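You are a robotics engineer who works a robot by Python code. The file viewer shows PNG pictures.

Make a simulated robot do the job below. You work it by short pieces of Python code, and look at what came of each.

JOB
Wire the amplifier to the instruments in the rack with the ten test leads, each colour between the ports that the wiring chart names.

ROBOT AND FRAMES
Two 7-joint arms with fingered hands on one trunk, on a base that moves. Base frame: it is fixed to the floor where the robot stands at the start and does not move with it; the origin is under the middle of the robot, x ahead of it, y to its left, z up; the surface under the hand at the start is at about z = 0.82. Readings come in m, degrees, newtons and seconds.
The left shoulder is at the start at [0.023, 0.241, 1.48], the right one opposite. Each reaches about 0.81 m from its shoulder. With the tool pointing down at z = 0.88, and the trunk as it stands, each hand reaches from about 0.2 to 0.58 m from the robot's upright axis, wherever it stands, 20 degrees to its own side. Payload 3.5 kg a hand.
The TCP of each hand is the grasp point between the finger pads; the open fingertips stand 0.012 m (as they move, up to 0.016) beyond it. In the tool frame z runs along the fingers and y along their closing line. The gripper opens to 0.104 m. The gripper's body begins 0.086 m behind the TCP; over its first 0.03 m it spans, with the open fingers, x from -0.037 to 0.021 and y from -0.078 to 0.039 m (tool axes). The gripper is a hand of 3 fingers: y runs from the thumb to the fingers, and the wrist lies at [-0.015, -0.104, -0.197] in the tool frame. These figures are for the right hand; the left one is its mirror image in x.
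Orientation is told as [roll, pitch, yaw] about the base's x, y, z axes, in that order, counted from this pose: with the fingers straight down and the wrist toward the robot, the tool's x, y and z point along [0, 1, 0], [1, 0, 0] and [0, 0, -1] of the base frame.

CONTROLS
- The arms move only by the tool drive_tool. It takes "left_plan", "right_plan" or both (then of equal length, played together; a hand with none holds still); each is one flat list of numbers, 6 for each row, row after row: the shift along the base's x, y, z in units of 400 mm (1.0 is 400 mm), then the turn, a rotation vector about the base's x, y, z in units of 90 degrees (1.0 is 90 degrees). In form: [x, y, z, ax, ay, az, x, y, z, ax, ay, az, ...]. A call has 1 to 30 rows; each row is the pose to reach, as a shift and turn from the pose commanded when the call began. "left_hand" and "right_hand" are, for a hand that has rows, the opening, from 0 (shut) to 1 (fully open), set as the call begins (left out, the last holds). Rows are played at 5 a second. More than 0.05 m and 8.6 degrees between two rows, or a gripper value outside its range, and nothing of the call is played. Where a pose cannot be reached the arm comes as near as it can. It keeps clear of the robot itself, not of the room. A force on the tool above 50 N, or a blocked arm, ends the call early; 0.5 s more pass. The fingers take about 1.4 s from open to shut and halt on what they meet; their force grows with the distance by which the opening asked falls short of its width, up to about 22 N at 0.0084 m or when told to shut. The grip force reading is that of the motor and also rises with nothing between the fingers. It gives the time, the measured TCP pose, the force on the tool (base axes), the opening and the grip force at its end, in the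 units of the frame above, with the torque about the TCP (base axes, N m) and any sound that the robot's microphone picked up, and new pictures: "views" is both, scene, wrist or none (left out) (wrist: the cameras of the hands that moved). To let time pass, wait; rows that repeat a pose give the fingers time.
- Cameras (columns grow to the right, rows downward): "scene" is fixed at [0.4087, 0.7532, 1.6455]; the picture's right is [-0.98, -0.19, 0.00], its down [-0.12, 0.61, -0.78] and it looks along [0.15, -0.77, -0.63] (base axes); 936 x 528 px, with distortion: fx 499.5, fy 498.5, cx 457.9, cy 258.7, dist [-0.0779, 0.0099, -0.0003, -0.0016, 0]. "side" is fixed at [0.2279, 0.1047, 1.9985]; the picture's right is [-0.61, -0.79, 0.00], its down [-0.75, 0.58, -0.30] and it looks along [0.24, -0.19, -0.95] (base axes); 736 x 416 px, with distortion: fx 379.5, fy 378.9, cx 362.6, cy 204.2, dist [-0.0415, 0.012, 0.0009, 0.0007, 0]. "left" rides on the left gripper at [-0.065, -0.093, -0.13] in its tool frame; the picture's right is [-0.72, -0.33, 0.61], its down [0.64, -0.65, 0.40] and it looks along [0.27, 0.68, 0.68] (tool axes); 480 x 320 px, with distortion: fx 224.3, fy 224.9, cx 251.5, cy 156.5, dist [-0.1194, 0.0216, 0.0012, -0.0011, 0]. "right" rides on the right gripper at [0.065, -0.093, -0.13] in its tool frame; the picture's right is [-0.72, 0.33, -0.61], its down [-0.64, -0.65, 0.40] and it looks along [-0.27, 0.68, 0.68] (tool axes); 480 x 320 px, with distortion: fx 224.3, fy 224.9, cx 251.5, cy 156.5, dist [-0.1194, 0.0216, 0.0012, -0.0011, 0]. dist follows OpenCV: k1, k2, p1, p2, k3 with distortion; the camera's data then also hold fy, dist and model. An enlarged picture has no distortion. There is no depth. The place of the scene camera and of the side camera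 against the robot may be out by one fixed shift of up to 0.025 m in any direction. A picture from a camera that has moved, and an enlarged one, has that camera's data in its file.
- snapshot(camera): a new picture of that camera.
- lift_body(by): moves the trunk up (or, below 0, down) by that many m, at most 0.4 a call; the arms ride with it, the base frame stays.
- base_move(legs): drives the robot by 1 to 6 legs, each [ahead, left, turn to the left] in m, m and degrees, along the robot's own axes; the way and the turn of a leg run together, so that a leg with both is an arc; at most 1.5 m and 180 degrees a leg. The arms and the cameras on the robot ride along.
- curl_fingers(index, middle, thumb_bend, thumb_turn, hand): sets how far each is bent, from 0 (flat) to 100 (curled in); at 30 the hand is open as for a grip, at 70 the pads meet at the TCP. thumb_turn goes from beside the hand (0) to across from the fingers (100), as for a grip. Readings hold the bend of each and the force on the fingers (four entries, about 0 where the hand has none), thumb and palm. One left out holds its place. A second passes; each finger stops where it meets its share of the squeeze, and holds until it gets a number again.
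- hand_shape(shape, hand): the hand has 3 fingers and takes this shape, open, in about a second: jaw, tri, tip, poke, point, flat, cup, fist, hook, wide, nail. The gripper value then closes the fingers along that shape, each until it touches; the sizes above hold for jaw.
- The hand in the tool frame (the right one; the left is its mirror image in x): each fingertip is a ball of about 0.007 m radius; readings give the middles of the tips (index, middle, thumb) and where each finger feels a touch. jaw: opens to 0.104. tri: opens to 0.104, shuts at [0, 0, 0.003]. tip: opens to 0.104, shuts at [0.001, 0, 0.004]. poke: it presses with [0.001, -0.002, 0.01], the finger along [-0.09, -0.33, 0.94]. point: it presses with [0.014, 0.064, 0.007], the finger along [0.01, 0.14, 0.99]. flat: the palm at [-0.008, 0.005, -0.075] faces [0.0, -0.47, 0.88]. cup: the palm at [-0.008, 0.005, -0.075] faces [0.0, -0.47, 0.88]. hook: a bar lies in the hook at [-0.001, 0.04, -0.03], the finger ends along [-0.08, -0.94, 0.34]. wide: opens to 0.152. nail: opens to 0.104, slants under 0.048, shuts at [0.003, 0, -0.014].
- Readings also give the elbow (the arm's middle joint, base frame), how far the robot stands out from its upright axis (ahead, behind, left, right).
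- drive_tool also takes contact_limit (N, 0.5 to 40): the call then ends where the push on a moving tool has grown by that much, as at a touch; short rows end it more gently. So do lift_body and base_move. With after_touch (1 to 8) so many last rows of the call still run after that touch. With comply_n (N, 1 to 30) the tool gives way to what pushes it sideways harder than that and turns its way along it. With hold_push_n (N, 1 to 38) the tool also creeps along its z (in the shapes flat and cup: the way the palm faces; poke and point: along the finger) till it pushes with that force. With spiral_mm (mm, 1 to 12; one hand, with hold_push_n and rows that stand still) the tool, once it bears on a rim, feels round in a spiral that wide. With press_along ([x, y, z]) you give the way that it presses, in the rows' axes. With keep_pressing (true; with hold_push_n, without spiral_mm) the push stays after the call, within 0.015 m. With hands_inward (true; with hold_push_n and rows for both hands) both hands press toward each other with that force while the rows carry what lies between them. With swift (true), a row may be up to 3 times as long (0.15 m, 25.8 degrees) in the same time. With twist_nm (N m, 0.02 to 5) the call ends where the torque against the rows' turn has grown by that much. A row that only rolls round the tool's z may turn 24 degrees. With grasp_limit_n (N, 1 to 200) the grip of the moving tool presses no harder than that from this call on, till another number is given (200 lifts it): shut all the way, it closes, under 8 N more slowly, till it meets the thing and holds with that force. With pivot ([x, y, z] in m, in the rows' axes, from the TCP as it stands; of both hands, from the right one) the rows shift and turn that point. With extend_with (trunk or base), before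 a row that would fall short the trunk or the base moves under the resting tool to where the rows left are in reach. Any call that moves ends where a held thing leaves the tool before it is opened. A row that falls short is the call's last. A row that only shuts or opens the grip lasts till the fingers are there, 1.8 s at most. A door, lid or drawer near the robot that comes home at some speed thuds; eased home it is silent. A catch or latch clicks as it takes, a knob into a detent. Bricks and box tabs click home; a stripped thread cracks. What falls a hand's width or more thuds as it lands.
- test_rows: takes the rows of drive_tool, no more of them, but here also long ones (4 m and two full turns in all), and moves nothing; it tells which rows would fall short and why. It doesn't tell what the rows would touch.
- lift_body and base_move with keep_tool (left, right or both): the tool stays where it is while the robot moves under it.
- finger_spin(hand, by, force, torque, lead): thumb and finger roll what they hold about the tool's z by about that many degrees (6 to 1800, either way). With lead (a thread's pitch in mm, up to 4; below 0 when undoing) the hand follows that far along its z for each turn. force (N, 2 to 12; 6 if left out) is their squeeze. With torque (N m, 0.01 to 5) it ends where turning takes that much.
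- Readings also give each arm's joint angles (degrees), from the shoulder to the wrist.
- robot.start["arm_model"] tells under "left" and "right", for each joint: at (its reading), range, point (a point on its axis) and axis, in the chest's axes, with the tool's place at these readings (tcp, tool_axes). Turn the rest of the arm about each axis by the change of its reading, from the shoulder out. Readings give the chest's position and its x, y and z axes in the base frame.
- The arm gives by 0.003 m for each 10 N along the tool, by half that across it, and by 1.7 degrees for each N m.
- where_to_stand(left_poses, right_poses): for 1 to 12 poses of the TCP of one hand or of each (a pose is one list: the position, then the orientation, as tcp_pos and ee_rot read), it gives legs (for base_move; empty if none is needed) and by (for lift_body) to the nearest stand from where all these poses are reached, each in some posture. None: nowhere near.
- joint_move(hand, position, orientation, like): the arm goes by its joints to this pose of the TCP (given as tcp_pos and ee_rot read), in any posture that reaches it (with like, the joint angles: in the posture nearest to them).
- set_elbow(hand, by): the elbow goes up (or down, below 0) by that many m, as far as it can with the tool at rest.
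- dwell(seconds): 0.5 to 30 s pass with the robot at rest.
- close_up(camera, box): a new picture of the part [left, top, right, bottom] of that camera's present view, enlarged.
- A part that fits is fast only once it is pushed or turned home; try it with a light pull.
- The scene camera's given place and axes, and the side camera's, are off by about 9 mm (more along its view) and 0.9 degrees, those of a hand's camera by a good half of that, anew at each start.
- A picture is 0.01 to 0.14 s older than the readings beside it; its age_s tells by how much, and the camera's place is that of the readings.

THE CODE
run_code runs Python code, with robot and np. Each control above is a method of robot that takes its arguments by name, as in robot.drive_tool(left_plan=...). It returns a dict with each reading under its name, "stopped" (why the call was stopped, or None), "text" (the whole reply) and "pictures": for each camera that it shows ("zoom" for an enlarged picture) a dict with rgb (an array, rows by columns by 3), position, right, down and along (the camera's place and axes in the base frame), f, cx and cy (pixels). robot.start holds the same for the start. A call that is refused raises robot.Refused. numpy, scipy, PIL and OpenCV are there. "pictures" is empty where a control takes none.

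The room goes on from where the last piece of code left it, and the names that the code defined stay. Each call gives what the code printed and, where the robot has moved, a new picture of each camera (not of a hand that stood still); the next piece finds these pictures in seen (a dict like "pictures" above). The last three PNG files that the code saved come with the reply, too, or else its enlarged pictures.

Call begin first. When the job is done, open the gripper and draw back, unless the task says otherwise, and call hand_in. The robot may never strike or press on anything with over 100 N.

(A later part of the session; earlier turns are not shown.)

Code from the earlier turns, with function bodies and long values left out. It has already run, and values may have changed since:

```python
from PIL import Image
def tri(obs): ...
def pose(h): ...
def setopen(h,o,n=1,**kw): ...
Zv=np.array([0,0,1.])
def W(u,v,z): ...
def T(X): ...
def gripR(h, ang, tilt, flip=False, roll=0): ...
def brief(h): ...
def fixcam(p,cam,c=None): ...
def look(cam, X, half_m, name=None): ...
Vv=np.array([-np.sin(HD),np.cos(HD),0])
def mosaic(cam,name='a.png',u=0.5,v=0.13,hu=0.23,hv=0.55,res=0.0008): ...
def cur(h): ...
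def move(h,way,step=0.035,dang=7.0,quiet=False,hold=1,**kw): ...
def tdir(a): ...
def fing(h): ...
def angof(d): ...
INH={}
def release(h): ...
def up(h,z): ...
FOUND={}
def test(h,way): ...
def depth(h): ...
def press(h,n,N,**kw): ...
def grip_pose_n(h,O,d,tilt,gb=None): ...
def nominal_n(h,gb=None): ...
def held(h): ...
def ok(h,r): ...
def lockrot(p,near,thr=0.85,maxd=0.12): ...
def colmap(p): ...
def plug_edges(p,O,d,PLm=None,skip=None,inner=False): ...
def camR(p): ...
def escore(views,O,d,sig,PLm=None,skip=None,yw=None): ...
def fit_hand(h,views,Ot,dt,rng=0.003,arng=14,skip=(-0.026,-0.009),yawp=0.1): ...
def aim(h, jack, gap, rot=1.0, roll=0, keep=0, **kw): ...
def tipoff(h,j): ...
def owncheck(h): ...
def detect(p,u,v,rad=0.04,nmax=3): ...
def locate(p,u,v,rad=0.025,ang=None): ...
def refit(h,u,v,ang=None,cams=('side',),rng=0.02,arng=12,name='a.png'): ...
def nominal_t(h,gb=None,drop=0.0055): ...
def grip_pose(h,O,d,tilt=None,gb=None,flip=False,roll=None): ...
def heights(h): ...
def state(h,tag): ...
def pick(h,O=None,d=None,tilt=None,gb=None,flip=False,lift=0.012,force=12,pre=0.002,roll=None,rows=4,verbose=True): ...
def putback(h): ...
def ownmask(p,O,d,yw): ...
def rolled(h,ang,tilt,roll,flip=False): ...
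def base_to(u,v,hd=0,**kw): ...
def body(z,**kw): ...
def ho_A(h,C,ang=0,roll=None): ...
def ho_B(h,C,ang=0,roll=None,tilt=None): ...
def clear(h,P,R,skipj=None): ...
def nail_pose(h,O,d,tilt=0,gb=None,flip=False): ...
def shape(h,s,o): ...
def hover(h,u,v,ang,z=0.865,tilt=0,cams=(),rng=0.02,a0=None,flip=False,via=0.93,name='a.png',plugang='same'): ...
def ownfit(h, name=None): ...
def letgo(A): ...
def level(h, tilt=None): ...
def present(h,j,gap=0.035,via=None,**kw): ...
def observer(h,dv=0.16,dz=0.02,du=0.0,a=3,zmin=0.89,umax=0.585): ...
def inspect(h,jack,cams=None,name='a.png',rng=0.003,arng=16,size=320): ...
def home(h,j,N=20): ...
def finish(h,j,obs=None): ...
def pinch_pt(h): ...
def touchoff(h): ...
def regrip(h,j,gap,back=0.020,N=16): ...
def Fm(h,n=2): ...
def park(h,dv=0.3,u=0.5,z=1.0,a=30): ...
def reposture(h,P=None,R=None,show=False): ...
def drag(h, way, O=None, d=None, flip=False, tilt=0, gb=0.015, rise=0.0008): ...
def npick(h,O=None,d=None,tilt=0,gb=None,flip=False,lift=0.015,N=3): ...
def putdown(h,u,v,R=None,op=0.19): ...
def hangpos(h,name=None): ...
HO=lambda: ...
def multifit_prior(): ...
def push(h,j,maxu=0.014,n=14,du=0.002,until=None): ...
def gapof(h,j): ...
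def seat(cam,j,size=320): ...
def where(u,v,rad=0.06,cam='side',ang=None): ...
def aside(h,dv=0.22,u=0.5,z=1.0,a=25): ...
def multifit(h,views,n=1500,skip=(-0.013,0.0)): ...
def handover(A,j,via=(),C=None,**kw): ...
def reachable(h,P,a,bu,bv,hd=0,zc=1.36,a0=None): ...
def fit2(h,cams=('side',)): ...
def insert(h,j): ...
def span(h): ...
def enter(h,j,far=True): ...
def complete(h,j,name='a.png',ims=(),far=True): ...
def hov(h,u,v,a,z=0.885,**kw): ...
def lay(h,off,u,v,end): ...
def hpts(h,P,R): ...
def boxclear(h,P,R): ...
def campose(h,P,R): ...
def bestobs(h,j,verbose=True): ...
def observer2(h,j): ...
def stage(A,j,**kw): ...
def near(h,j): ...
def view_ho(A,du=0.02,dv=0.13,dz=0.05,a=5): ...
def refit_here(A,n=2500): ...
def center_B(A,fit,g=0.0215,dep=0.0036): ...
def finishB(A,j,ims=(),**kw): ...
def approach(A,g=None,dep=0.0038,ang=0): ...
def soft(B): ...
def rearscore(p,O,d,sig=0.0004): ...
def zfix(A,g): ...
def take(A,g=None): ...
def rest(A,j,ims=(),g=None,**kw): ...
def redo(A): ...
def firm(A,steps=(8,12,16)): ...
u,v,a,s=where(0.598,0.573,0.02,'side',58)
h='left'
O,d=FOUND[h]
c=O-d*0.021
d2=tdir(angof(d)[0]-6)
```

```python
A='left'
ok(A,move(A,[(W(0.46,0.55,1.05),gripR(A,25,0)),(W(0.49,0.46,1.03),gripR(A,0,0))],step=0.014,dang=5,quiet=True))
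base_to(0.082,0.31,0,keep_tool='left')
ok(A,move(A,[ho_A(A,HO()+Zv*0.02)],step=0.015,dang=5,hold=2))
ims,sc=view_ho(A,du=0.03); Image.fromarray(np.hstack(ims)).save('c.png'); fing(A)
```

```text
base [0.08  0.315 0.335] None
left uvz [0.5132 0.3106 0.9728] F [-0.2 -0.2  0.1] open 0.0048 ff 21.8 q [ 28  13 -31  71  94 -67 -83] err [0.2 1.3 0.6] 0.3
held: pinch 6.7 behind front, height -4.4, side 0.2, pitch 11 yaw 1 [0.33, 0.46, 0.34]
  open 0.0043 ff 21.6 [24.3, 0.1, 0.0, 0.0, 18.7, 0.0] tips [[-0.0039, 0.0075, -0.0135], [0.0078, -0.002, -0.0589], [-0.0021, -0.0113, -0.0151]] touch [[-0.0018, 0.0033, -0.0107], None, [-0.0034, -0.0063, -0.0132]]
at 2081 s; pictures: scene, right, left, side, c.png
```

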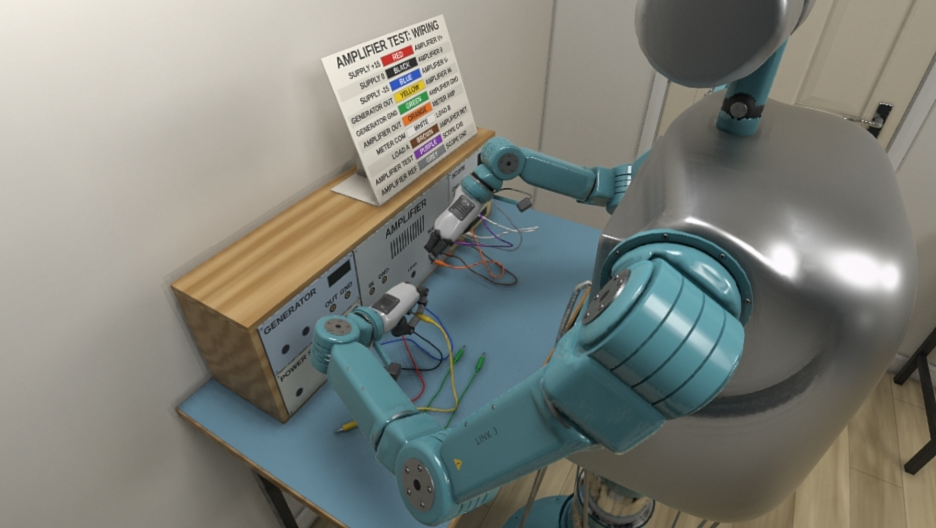

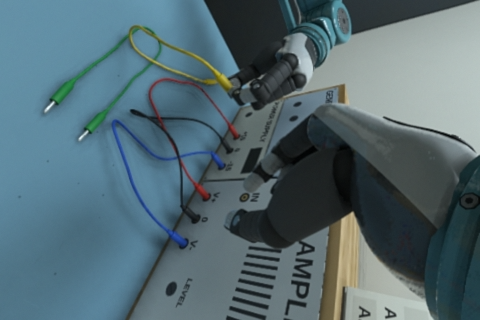

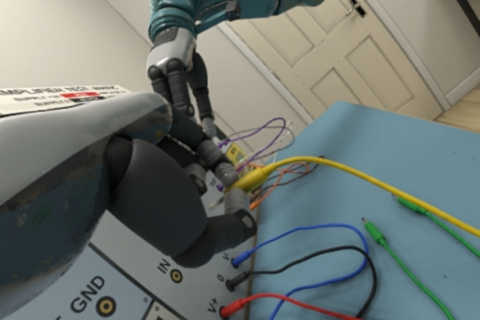

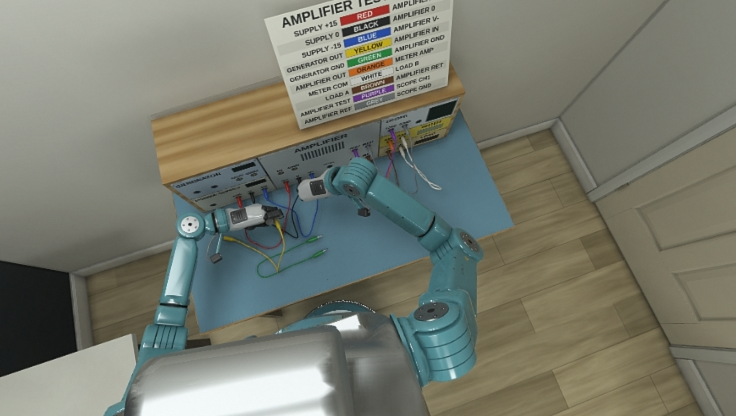

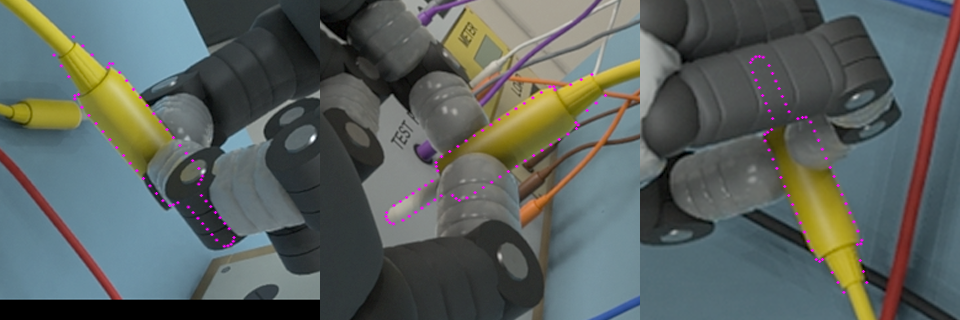

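```python
print(rest('left','IN',ims)); print(brief('right'))
```

```text
approach off [-1.3 -0.3  1. ] None
own view: dz 1.0 score 0.62 (median 0.27), error [-0.2 -0.1  1.5]
B soft 0.0059 4.7 2.8 touch [0.0001, 0.0038, 0.0034] [0.0007, -0.0066, 0.0035] A holds True
 B 8 0.0064 8.2 6.6 touch [0.0015, 0.0042, 0.0039] [0.0012, -0.0069, 0.003] tips [0.0007, 0.0092, 0.0038] [0.0019, -0.0114, 0.0021]
 B 12 0.0056 11.3 9.9 touch [0.0002, 0.0039, 0.0049] [0.0009, -0.006, 0.0027] tips [0.0008, 0.0082, 0.0036] [0.0006, -0.0108, 0.0015]
 B 16 0.0047 15.2 13.5 touch [0.0005, 0.0036, 0.0038] [0.0009, -0.006, 0.0032] tips [0.0008, 0.0082, 0.0036] [0.0006, -0.0108, 0.0015]
tilt 35 clear at home (18, 'midPIP', 'rack')
observer (0.16, 0.58, 0.02, 14, 14) 1.32
fit [np.float64(0.35), np.float64(0.49)] dx [ 0.1  0.3 -0.6 -1.4  0.7  0.1] yaw/pitch [-2.9  1.8] tip-port [-36.   -1.7   1.4]
touch [[0.0012, 0.004, 0.0035], None, [0.0014, -0.0056, 0.0025]]
fit [np.float64(0.39), np.float64(0.24)] dx [-0.5 -1.  -0.3  0.3  0.5 -0.1] yaw/pitch [0.4 1. ] tip-port [-6.3  0.5 -0.5]
before port [-3.7 -1.6  0.2]
entered [ 6.2 -0.2 -0.4] F [-1.4  0.7  0.2]
  push (u/F/Fz) -29/3/-0 -27/4/-0 -25/7/0 until span 0.0097 touch -0.3
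heard snap
  push (u/F/Fz) -25/10/1 -22/12/1 -19/9/1 snap span 0.0099 touch 0.3
gap IN right 0.0 mm score 0.47
True
right uvz [0.5782 0.2728 1.0019] F [-0.2 -0.3  0.5] open 0.0216 ff 0.0 q [ 29  18 -37  98  45 -62 -65]
at 2120 s; pictures: scene, right, left, side, c.png, a.png, b.png
```

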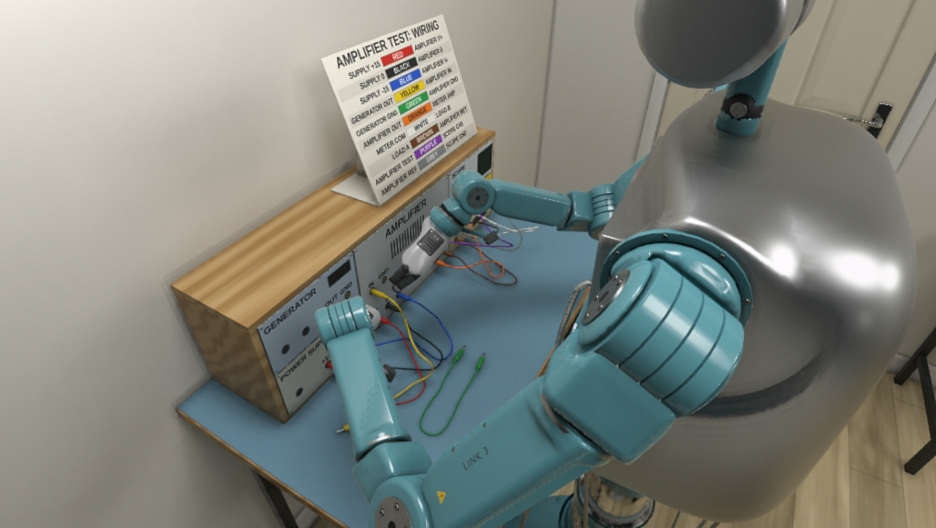

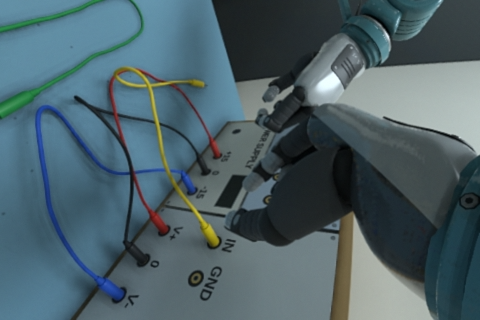

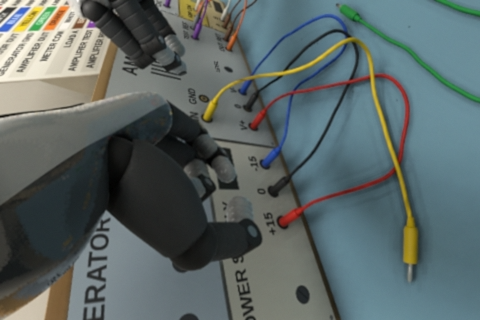

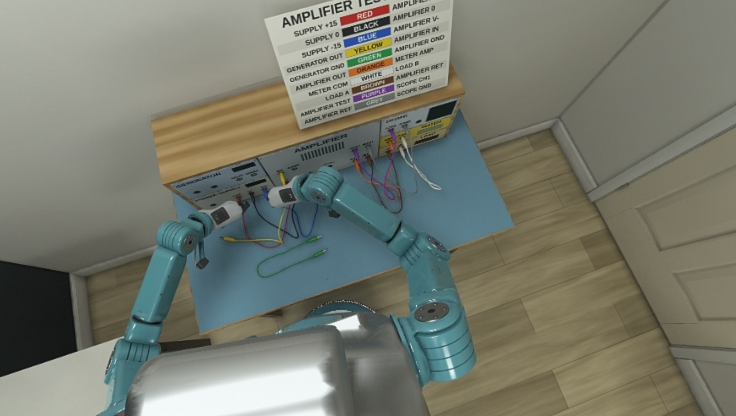

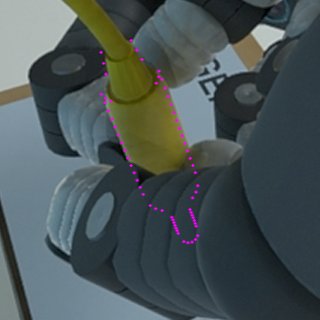

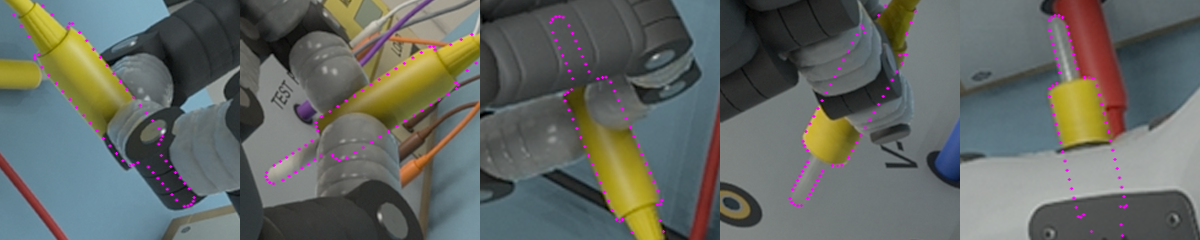

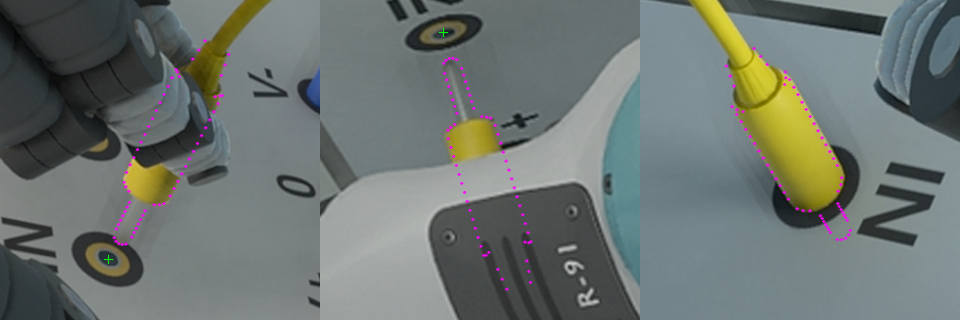

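```python
move('right',[(W(0.53,0.22,1.04),gripR('right',-10,20)),(W(0.47,0.10,1.07),gripR('right',-25,10))],quiet=True); reposture('right')
move('left',[(W(0.54,0.47,0.98),gripR('left',30,10))],quiet=True)
base_to(0.082,0.36,0)
shape('left','nail',0.17)
u,v,a,s=where(0.545,0.49,0.04,'right',65)
s=hov('left',u,v,a)
```

```text
reposture [ 16.  41. -13. 127.  61. -83. -29.] worst (150, 'midPIP', 'rack')
right uvz [0.4702 0.1    1.0698] F [0.7 0.5 0.6] open 0.0216 ff 0.1 q [ 16  41 -12 127  61 -83 -29] None
base [0.084 0.36  0.235] None
seen at [0.549 0.496] ang 60 score 0.56
left uvz [0.5525 0.4998 0.8846] F [ 0.4 -0.2  0.3] open 0.018 ff 0.0 q [ 17  18 -28  90  26 -58  -5] err [ 1.  -0.  -0.4] 0.1
plug front [0.5559 0.5062 0.824 ] centre [0.548 0.493] ang 59.3 score 0.70
at 2128 s; pictures: scene, right, left, side, a.png
```

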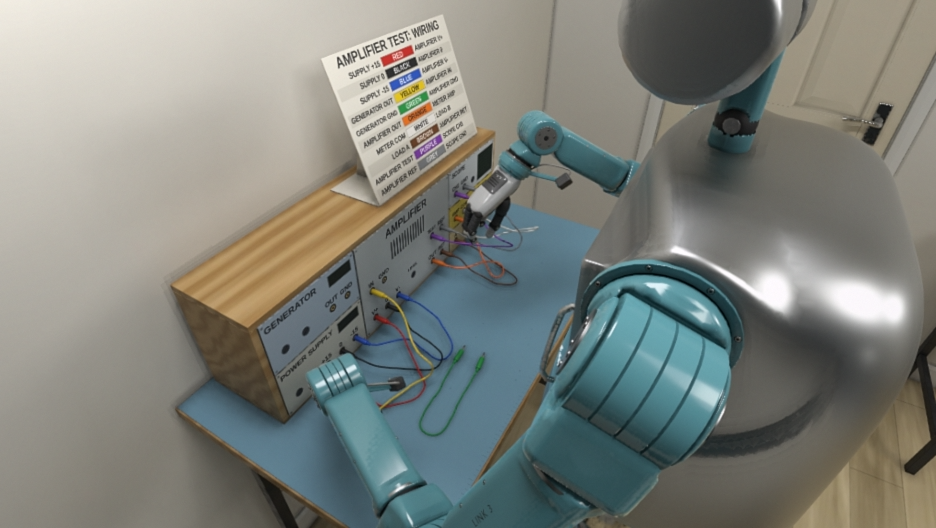

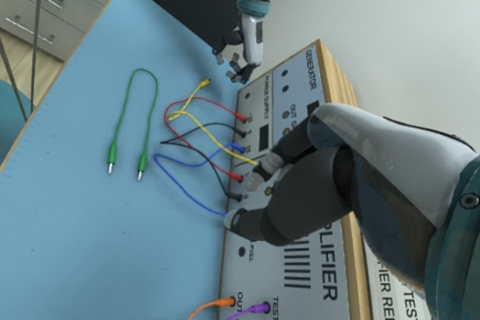

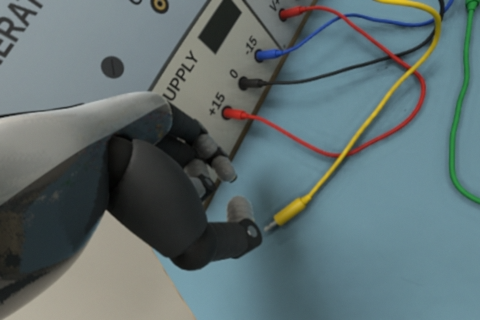

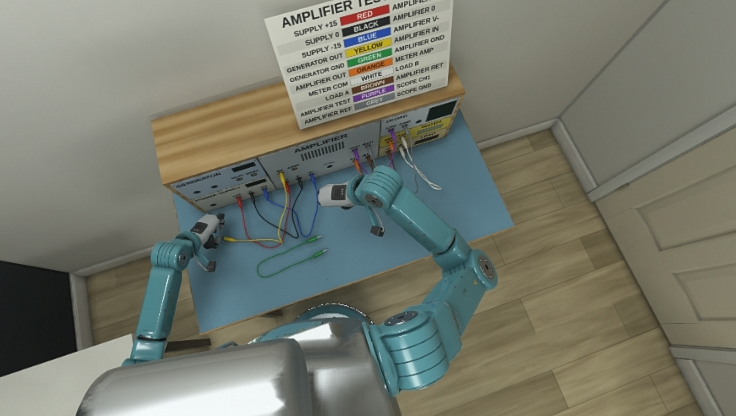

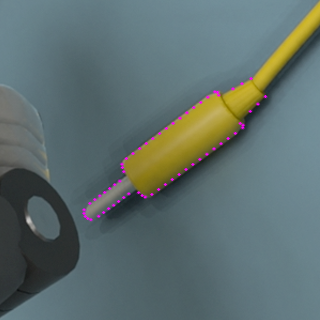

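```python
A='left'
if npick(A,gb=0.0063):
    ownfit(A,'b.png')
    ok(A,move(A,[(W(0.54,0.495,0.90),None),(W(0.52,0.47,0.97),gripR(A,30,0)),(W(0.51,0.43,1.0),gripR(A,0,0)),ho_A(A,HO()+Zv*0.04+Vv*0.02)],step=0.018,dang=5,hold=2))
    ims,sc=view_ho(A,du=0.03); Image.fromarray(np.hstack(ims)).save('c.png'); fing(A)
```

```text
picked z 0.8253 Fz 0.0 tips above table [19.7 21.8] depth 0.0 open 0.0044 ff 22.2 18.4 18.1 touch [-0.0026, 0.0046, -0.0136] [-0.0021, -0.0056, -0.0144]
own fit: pinch 5.6 mm behind front, height -2.2, pitch 0.3, score 0.44
left uvz [0.5118 0.3741 0.9907] F [-0.8 -0.3  0.5] open 0.0035 ff 21.9 q [ 27  14 -26  76  92 -72 -80] err [-1.2 -0.6 -1.5] 0.3
held: pinch 6.1 behind front, height -4.1, side -1.1, pitch 6 yaw 2 [0.39, 0.41, 0.34]
  open 0.0035 ff 22.0 [19.3, 0.1, 0.0, 0.0, 18.8, 0.0] tips [[-0.005, 0.0079, -0.0131], [0.0091, -0.0032, -0.0597], [-0.0026, -0.0111, -0.0146]] touch [[-0.0021, 0.003, -0.01], None, [-0.0016, -0.0058, -0.0111]]
at 2145 s; pictures: scene, right, left, side, b.png, c.png
```

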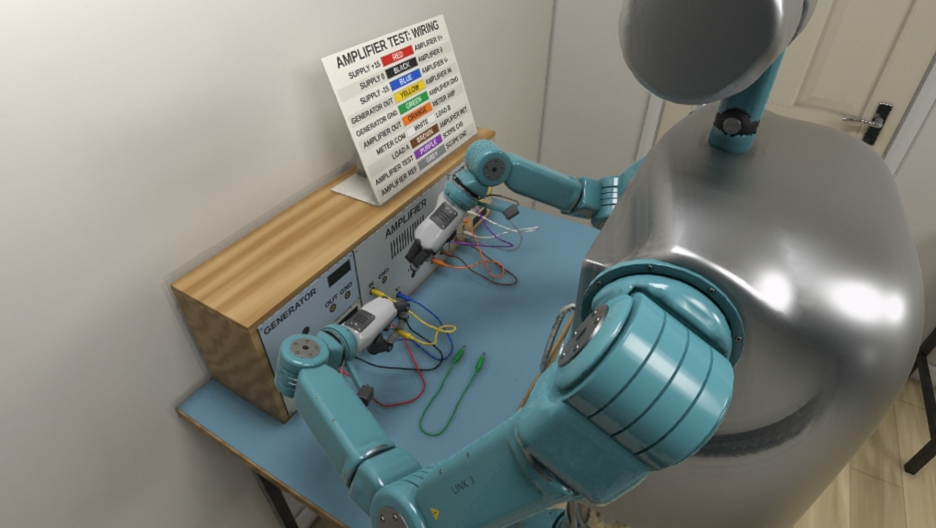

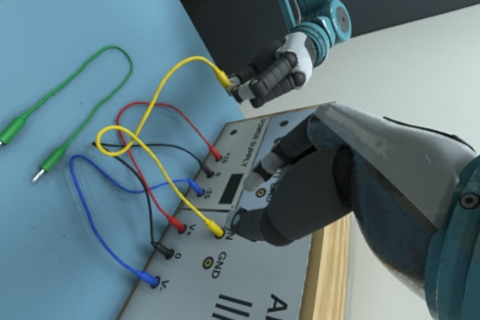

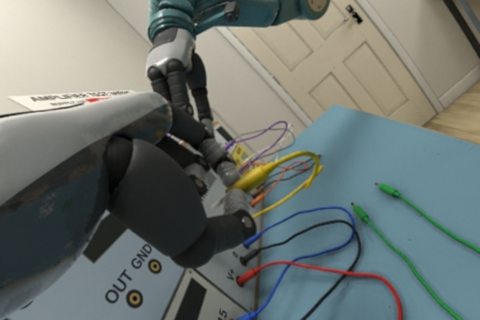

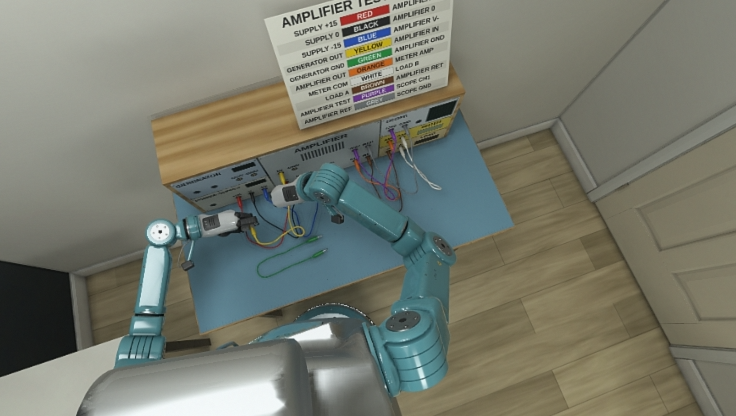

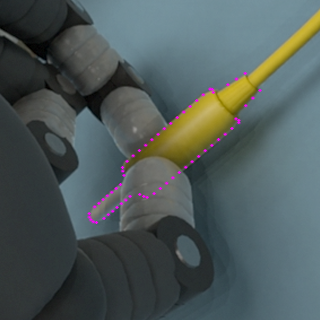

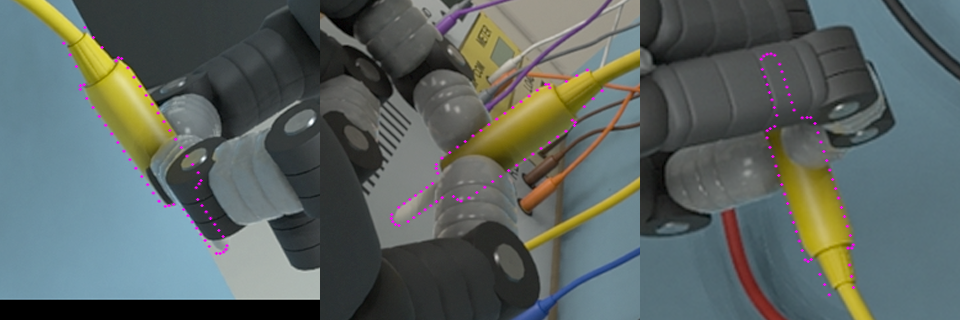

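```python
X=tri([(fixcam(seen['right'],'right'),(115,140)),(fixcam(seen['side'],'side'),(297,231)),(fixcam(seen['scene'],'scene'),(447,328))]); print(T(X[0]),X[1])
if T(X[0])[2]<0.97: print(rest('left','GOUT',ims)); print(brief('right'))
```

```text
[0.4757 0.2741 0.9253] [0.0017789126516512801, 0.002195998905945481, 0.0007455988117028588]
approach off [1.5 0.2 0.7] None
own view: dz 0.0 score 0.59 (median 0.28), error [-0.1  0.3  0.6]
B soft 0.0018 4.1 3.4 touch [-0.0016, 0.0054, 0.001] [-0.0004, -0.0051, 0.0026] A holds True
B soft 0.0034 4.9 4.8 touch [0.0001, 0.0037, 0.0043] [0.0002, -0.0062, 0.0025] A holds True
 B 8 0.0005 8.6 8.3 touch [0.0003, 0.0043, 0.0047] [0.0006, -0.007, 0.0029] tips [0.0012, 0.0085, 0.0045] [-0.0008, -0.0113, 0.0026]
 B 12 0.0017 12.4 12.3 touch [0.0003, 0.0036, 0.0042] [0.0003, -0.0058, 0.003] tips [0.0012, 0.0085, 0.0045] [-0.0002, -0.0112, 0.0022]
 B 16 0.0023 9.3 9.1 touch [-0.0016, 0.0034, 0.0024] [-0.0002, -0.0058, 0.0011] tips [0.0015, 0.009, 0.0039] [-0.0013, -0.0102, 0.0034]
Traceback (most recent call last):
  File "code188", line 2, in <module>
    if T(X[0])[2]<0.97: print(rest('left','GOUT',ims)); print(brief('right'))
                              ~~~~^^^^^^^^^^^^^^^^^^^
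  File "code173", line 25, in rest
    take(A,g); return finishB(A,j,ims,**kw)
    ~~~~^^^^^
  File "code173", line 23, in take
    if not firm(A): raise SystemExit('poor firm take')
                    ^^^^^^^^^^^^^^^^^^^^^^^^^^^^^^^^^^
SystemExit: poor firm take
at 2160 s; pictures: scene, right, side, c.png
```

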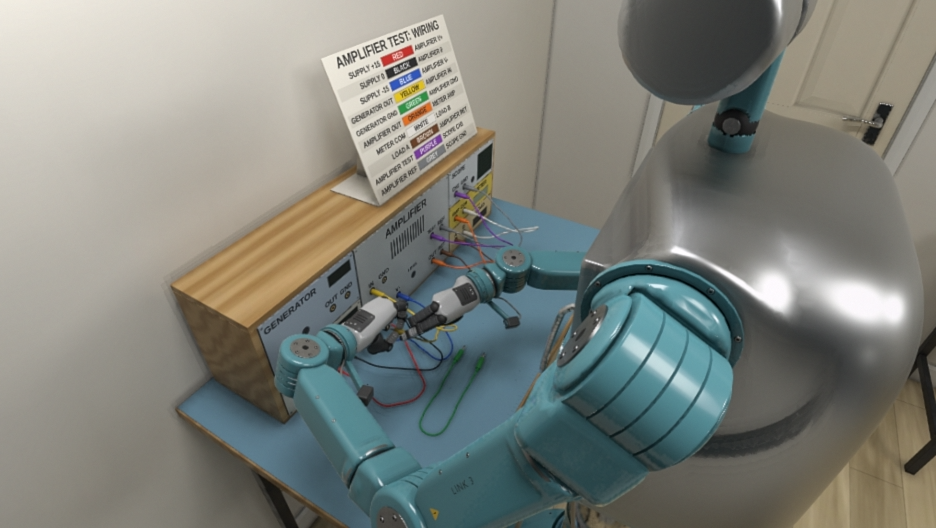

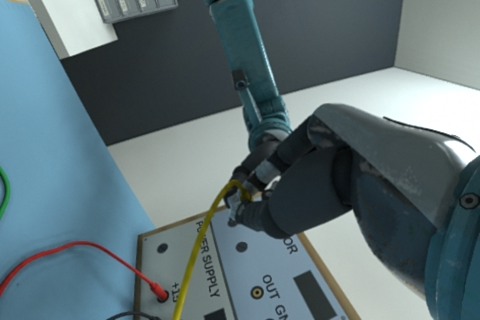

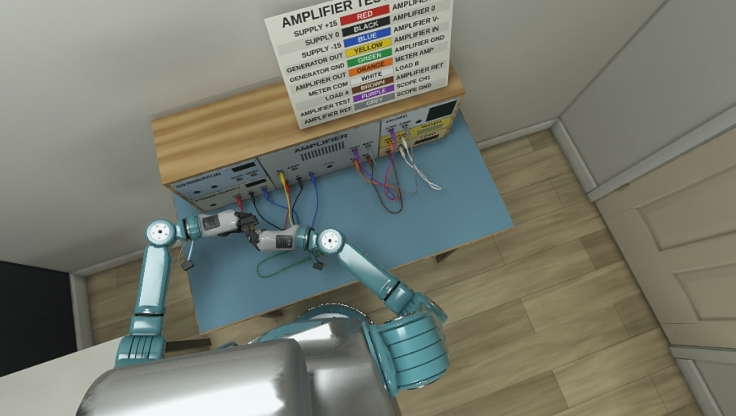

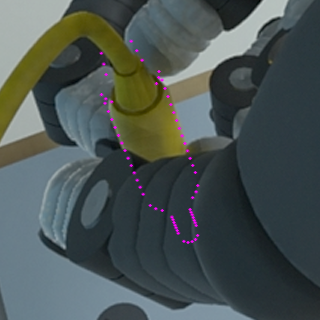

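```python
A='left'; B='right'; setopen(B,0.21,n=3); fing(A)
DEP=0.0046
z,e,q,im=zfix(A,0.0216); Image.fromarray(im).save('c.png')
if q>0.06 and abs(z)<0.0035:
    move(B,[(cur(B)[0]+e*0.8,None)],quiet=True,hold=3,step=0.002); O,d=INH[A]; INH[A]=(O+pose(A)[1].T@Zv*z*0.8,d)
    mz=soft(B)
    if mz and span(B)>0.008 and 0.003<mz<0.0052 and firm(A,(8,11,13,13)): print(finishB(A,'GOUT'))
```

```text
open 0.0033 ff 22.1 [20.9, 0.0, 0.0, 0.0, 21.7, 0.1] tips [[-0.004, 0.0077, -0.0144], [0.0091, -0.0032, -0.0597], [-0.0026, -0.0111, -0.0146]] touch [[-0.0008, 0.0029, -0.0095], None, [-0.0025, -0.0062, -0.0117]]
own view: dz 0.0 score 0.58 (median 0.31), error [-0.  -0.6  0.6]
B soft 0.0002 7.0 4.9 touch [0.0002, 0.0022, 0.0059] [0.001, -0.0098, 0.0037] A holds True
 B 8 0.0055 7.5 7.3 touch [0.0006, 0.0038, 0.0036] [0.0012, -0.0063, 0.0022] tips [0.0011, 0.0093, 0.0043] [-0.0002, -0.012, 0.0018]
 B 11 0.0045 9.8 10.1 touch [0.0015, 0.0035, 0.0042] [0.0014, -0.0056, 0.0031] tips [0.0029, 0.0085, 0.004] [0.0014, -0.0117, 0.003]
 B 13 0.0043 11.8 12.1 touch [-0.0006, 0.0046, 0.0045] [0.0009, -0.0059, 0.0029] tips [0.0007, 0.0086, 0.0043] [-0.0004, -0.0109, 0.0032]
 B 13 0.0043 11.9 12.2 touch [0.0004, 0.0048, 0.0044] [0.0016, -0.0055, 0.0019] tips [0.0007, 0.0086, 0.0043] [-0.0004, -0.0109, 0.0032]
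tilt 35 clear at home (19, 'midPIP', 'rack')
observer (0.16, 0.58, 0.02, 14, 14) 1.32
fit [np.float64(0.4), np.float64(0.4)] dx [ 1.2 -0.  -0.1  0.9 -0.9 -0. ] yaw/pitch [ 1.4 -1.6] tip-port [-34.1  -0.9  -0.7]
touch [[0.0007, 0.0048, 0.0039], None, [0.0013, -0.0068, 0.0026]]
fit [np.float64(0.38), np.float64(0.34)] dx [ 0.6 -1.2  0.8  0.2  0.3 -0.7] yaw/pitch [0.5 0.6] tip-port [-6.6  0.2  0.2]
before port [-3.3  0.5  0.6]
entered [ 5.4 -0.3  0.7] F [-0.7 -0.8  0.3]
  push (u/F/Fz) -34/4/-0 -30/3/-1 -29/8/2 until span 0.01 touch -0.4
heard snap
  push (u/F/Fz) -26/12/0 -25/11/0 -23/8/1 snap span 0.01 touch 0.2
gap GOUT right -0.8 mm score 0.48
True
at 2194 s; pictures: scene, right, left, side, c.png, a.png, b.png
```

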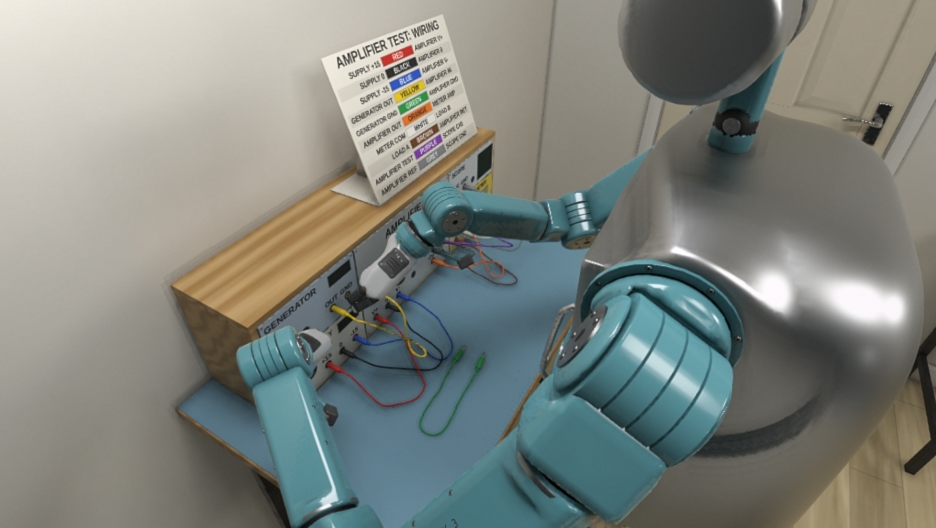

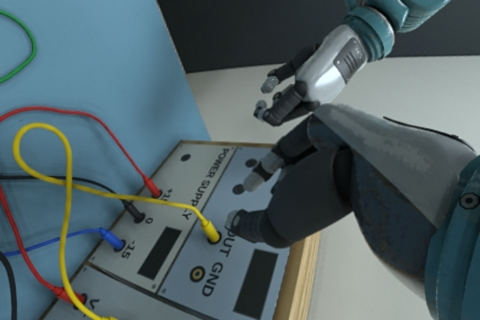

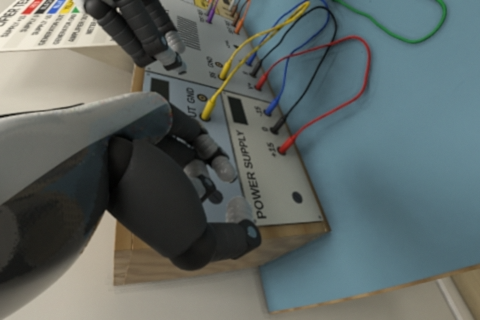

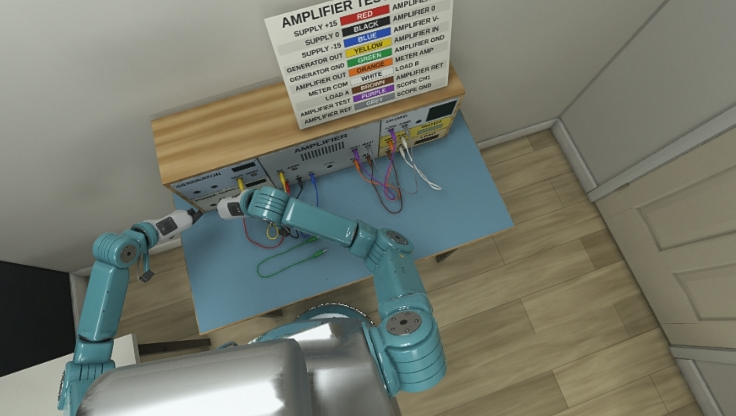

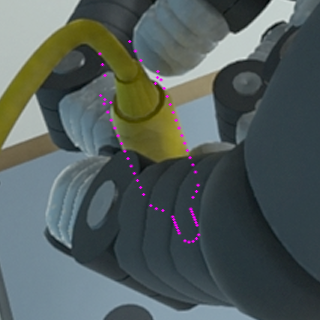

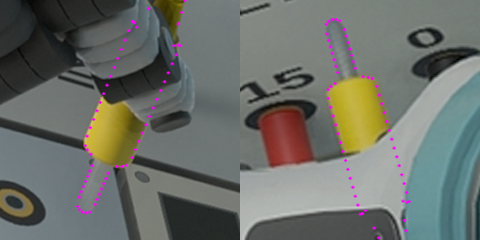

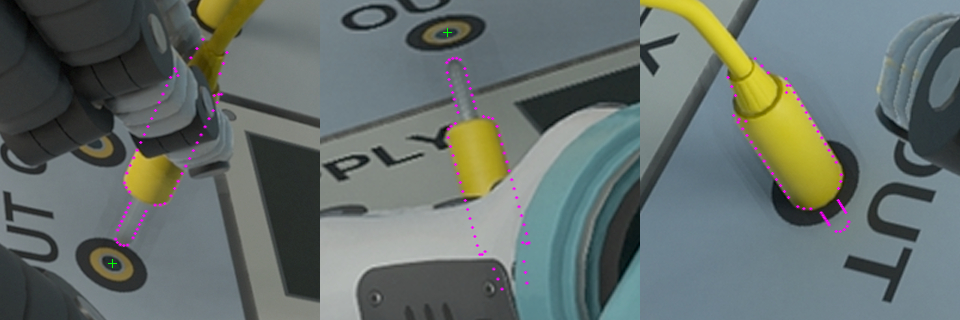

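```python
move('right',[(W(0.53,0.30,1.07),gripR('right',-10,20)),(W(0.45,0.14,1.07),gripR('right',-40,5))],quiet=True); reposture('right')
move('left',[(W(0.46,0.58,1.07),gripR('left',35,5))],quiet=True); reposture('left')
Image.fromarray(mosaic('side',None,v=.33,hv=.32,u=.49,hu=.21,res=0.0007)).save('b.png')
COL='green'
shape('right','nail',0.17)
u,v,a,s=where(0.416,0.243,0.02,'side',-85)
s=hov('right',u,v,a)
```

```text
reposture [  9.  39.  -8. 133.  54. -86. -13.] worst (159, 'midPIP', 'rack')
right uvz [0.4496 0.1401 1.0695] F [ 0.1  0.  -0.1] open 0.0238 ff 0.1 q [ 10  42  -9 133  54 -84 -12] None
reposture [ 13.  40.  -9. 129.  58. -86. -19.] worst (153, 'midPIP', 'rack')
left uvz [0.4589 0.5806 1.0705] F [ 1.1 -0.  -0.5] open 0.0178 ff 0.1 q [ 13  39  -9 128  58 -86 -19] None
seen at [0.415 0.243] ang -80 score 0.51
right uvz [0.4168 0.2381 0.8857] F [-0.5  1.  -0.2] open 0.018 ff 0.1 q [-11  14 -28 117  -8 -65  22] err [ 0.5 -0.1  0.7] 0.4
plug front [0.4168 0.2273 0.824 ] centre [0.414 0.242] ang -79.0 score 0.66
at 2205 s; pictures: scene, right, left, side, b.png, a.png
```

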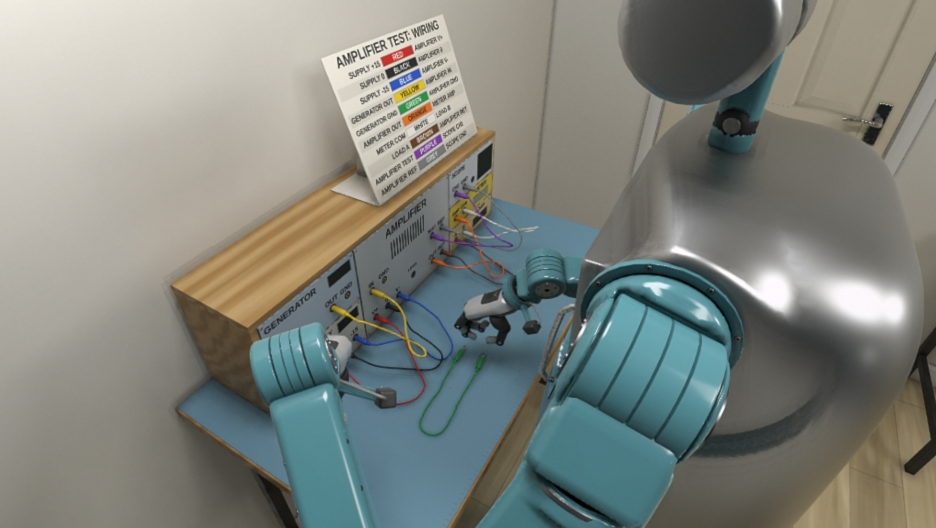

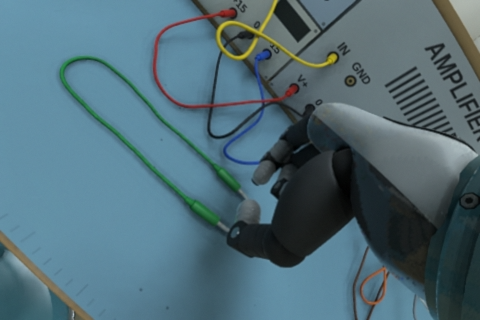

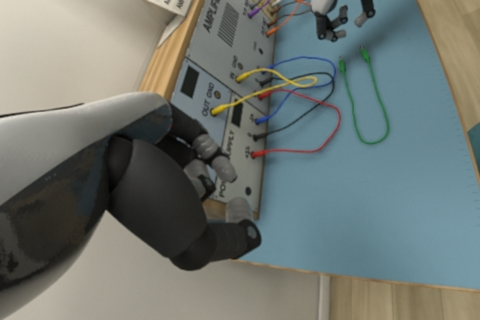

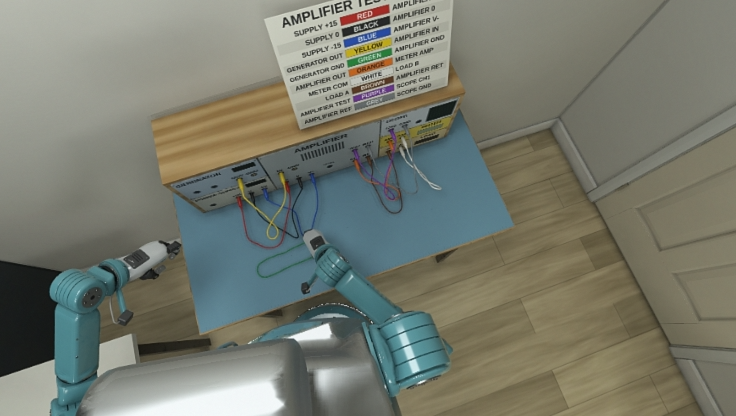

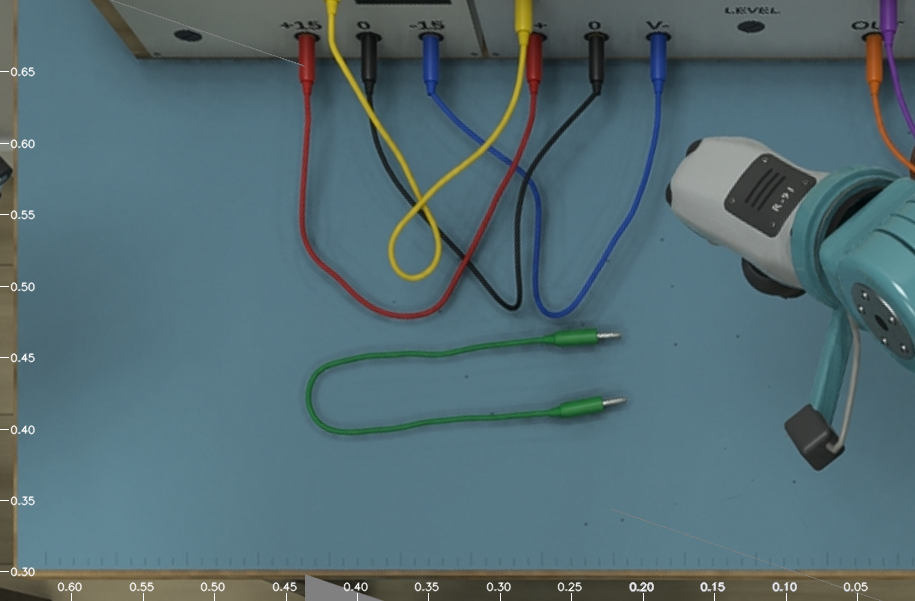

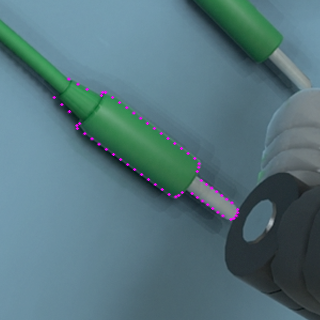

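```python
h='right'
if npick(h,gb=0.0063):
    ownfit(h,'a.png')
    ok(h,move(h,[(W(0.41,0.235,0.90),None),(W(0.41,0.24,0.98),gripR(h,-55,0)),(W(0.425,0.24,1.05),gripR(h,-25,0))],step=0.016,dang=5))
    body(1.57); fing(h)
    ok(h,move(h,[(W(0.44,0.22,1.29),gripR(h,0,0))],step=0.012,dang=4,hold=6))
```

```text
picked z 0.8277 Fz 0.1 tips above table [22.6 24.5] depth 0.0 open 0.0046 ff 22.3 18.4 18.0 touch [0.0029, 0.0036, -0.0132] [0.0019, -0.0063, -0.0139]
own fit: pinch 6.5 mm behind front, height -5.0, pitch -1.2, score 0.33
right uvz [0.4246 0.2378 1.0482] F [ 0.3 -0.3  0.4] open 0.0047 ff 21.7 q [ 17  32 -25 130  53 -86 -14] err [-0.4 -2.2 -1.8] 0.6
chest [0.084 0.359 1.569] None
  open 0.0048 ff 21.8 [20.6, 0.0, 0.0, 0.0, 20.0, 0.0] tips [[0.0031, 0.0081, -0.0144], [-0.0086, -0.0033, -0.0589], [0.0029, -0.0114, -0.016]] touch [[0.0031, 0.0031, -0.0108], None, [0.0026, -0.0064, -0.0124]]
right uvz [0.4397 0.2189 1.2885] F [-0.3 -0.1 -0.8] open 0.0047 ff 22.2 q [ 37  42 -38 115  82 -84 -37] err [-0.3 -1.1 -1.5] 0.2
at 2226 s; pictures: scene, right, left, side, a.png
```

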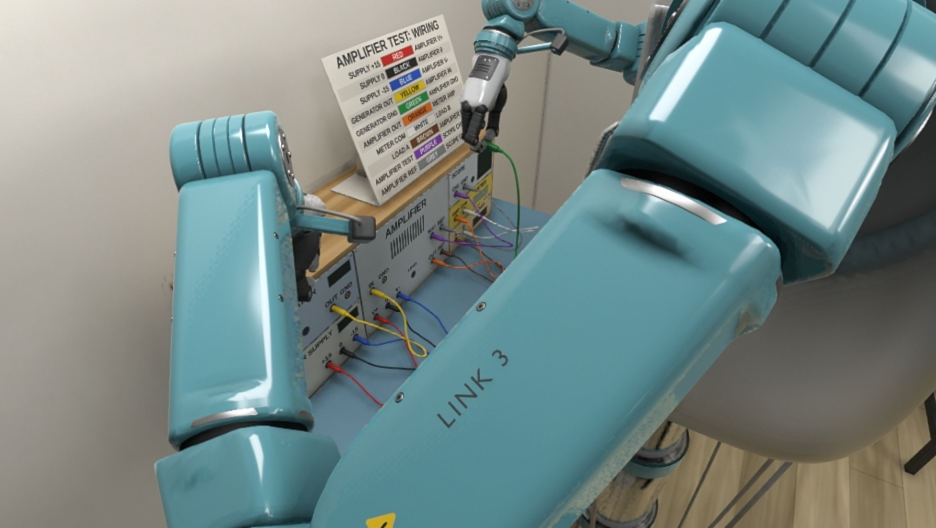

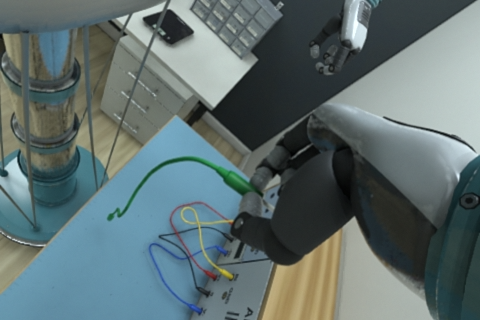

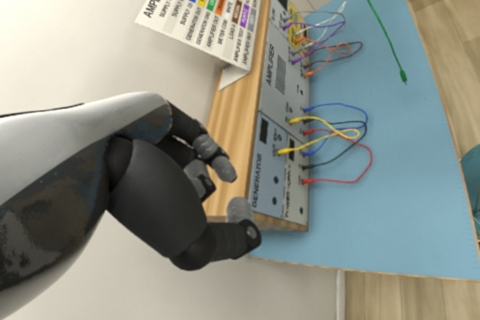

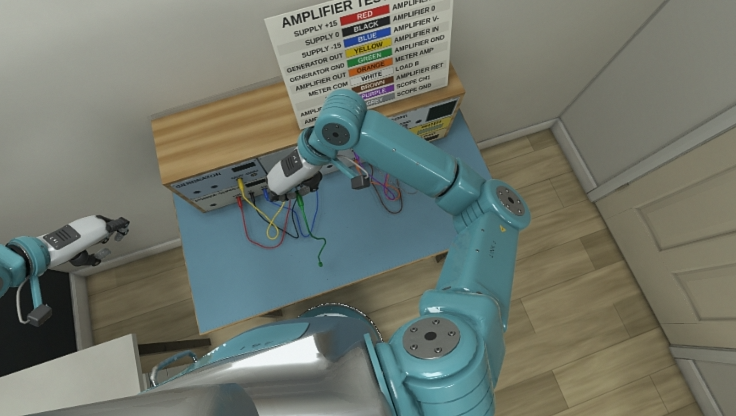

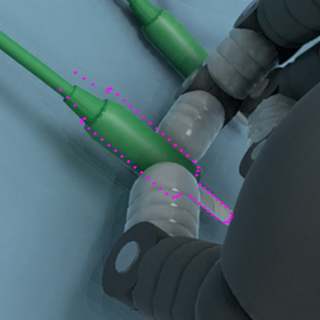

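```python
X=tri([(fixcam(seen['left'],'left'),(405,84)),(fixcam(seen['side'],'side'),(321,267)),(fixcam(seen['right'],'right'),(109,220))]); off=T(X[0]-pose('right')[0]); print(T(X[0]),X[1],off)
base_to(0.082,0.29,0)
lay('right',off,0.445,0.105,(0.51,0.27,1.10))
body(1.38,keep_tool='right')
base_to(0.082,0.32,0,keep_tool='right'); reposture('left',W(0.46,0.55,1.07),gripR('left',25,10))
A='right'
ok(A,move(A,[ho_A(A,HO()+Zv*0.06)],step=0.015,dang=5,hold=2))
ims,sc=view_ho(A,du=0.03); Image.fromarray(np.hstack(ims)).save('a.png'); fing(A)
```

```text
[0.3631 0.2403 0.9002] [0.0013379364643502404, 0.003056532416633877, 0.0019245129898711603] [-0.0767  0.0214 -0.3883]
base [0.078 0.291 0.435] None
clear (191, 'midPIP', 'chart') (160, 'idxtip', 'rack')
right uvz [0.5084 0.2664 1.0986] F [-0.7 -0.5  0.5] open 0.0043 ff 22.5 q [ 37  13 -50  68  67 -65 -60] err [-1.6 -3.6 -1.4] 0.1
chest [0.093 0.292 1.381] None
base [0.087 0.318 0.235] None
reposture [ 10.  44. -11. 126.  62. -79. -33.] worst (155, 'midPIP', 'rack')
left uvz [0.4609 0.5498 1.07  ] F [ 0.1 -0.9 -0.3] open 0.0179 ff 0.0 q [ 10  45 -12 126  62 -78 -32] None
right uvz [0.5122 0.3243 1.0134] F [0.1 0.4 0.2] open 0.0042 ff 21.6 q [ 28  15 -31  77  95 -66 -78] err [-0.8  0.5  1.2] 0.2
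held: pinch 8.5 behind front, height -7.0, side -0.8, pitch 8 yaw 1 [0.22, 0.47, 0.34]
  open 0.0042 ff 22.1 [19.6, 0.0, 0.0, 0.0, 19.3, 0.0] tips [[0.0031, 0.0081, -0.0144], [-0.0086, -0.0033, -0.0589], [0.0027, -0.0111, -0.0158]] touch [[0.0007, 0.0029, -0.0082], None, [0.0022, -0.0062, -0.0125]]
at 2257 s; pictures: scene, right, left, side, a.png
```

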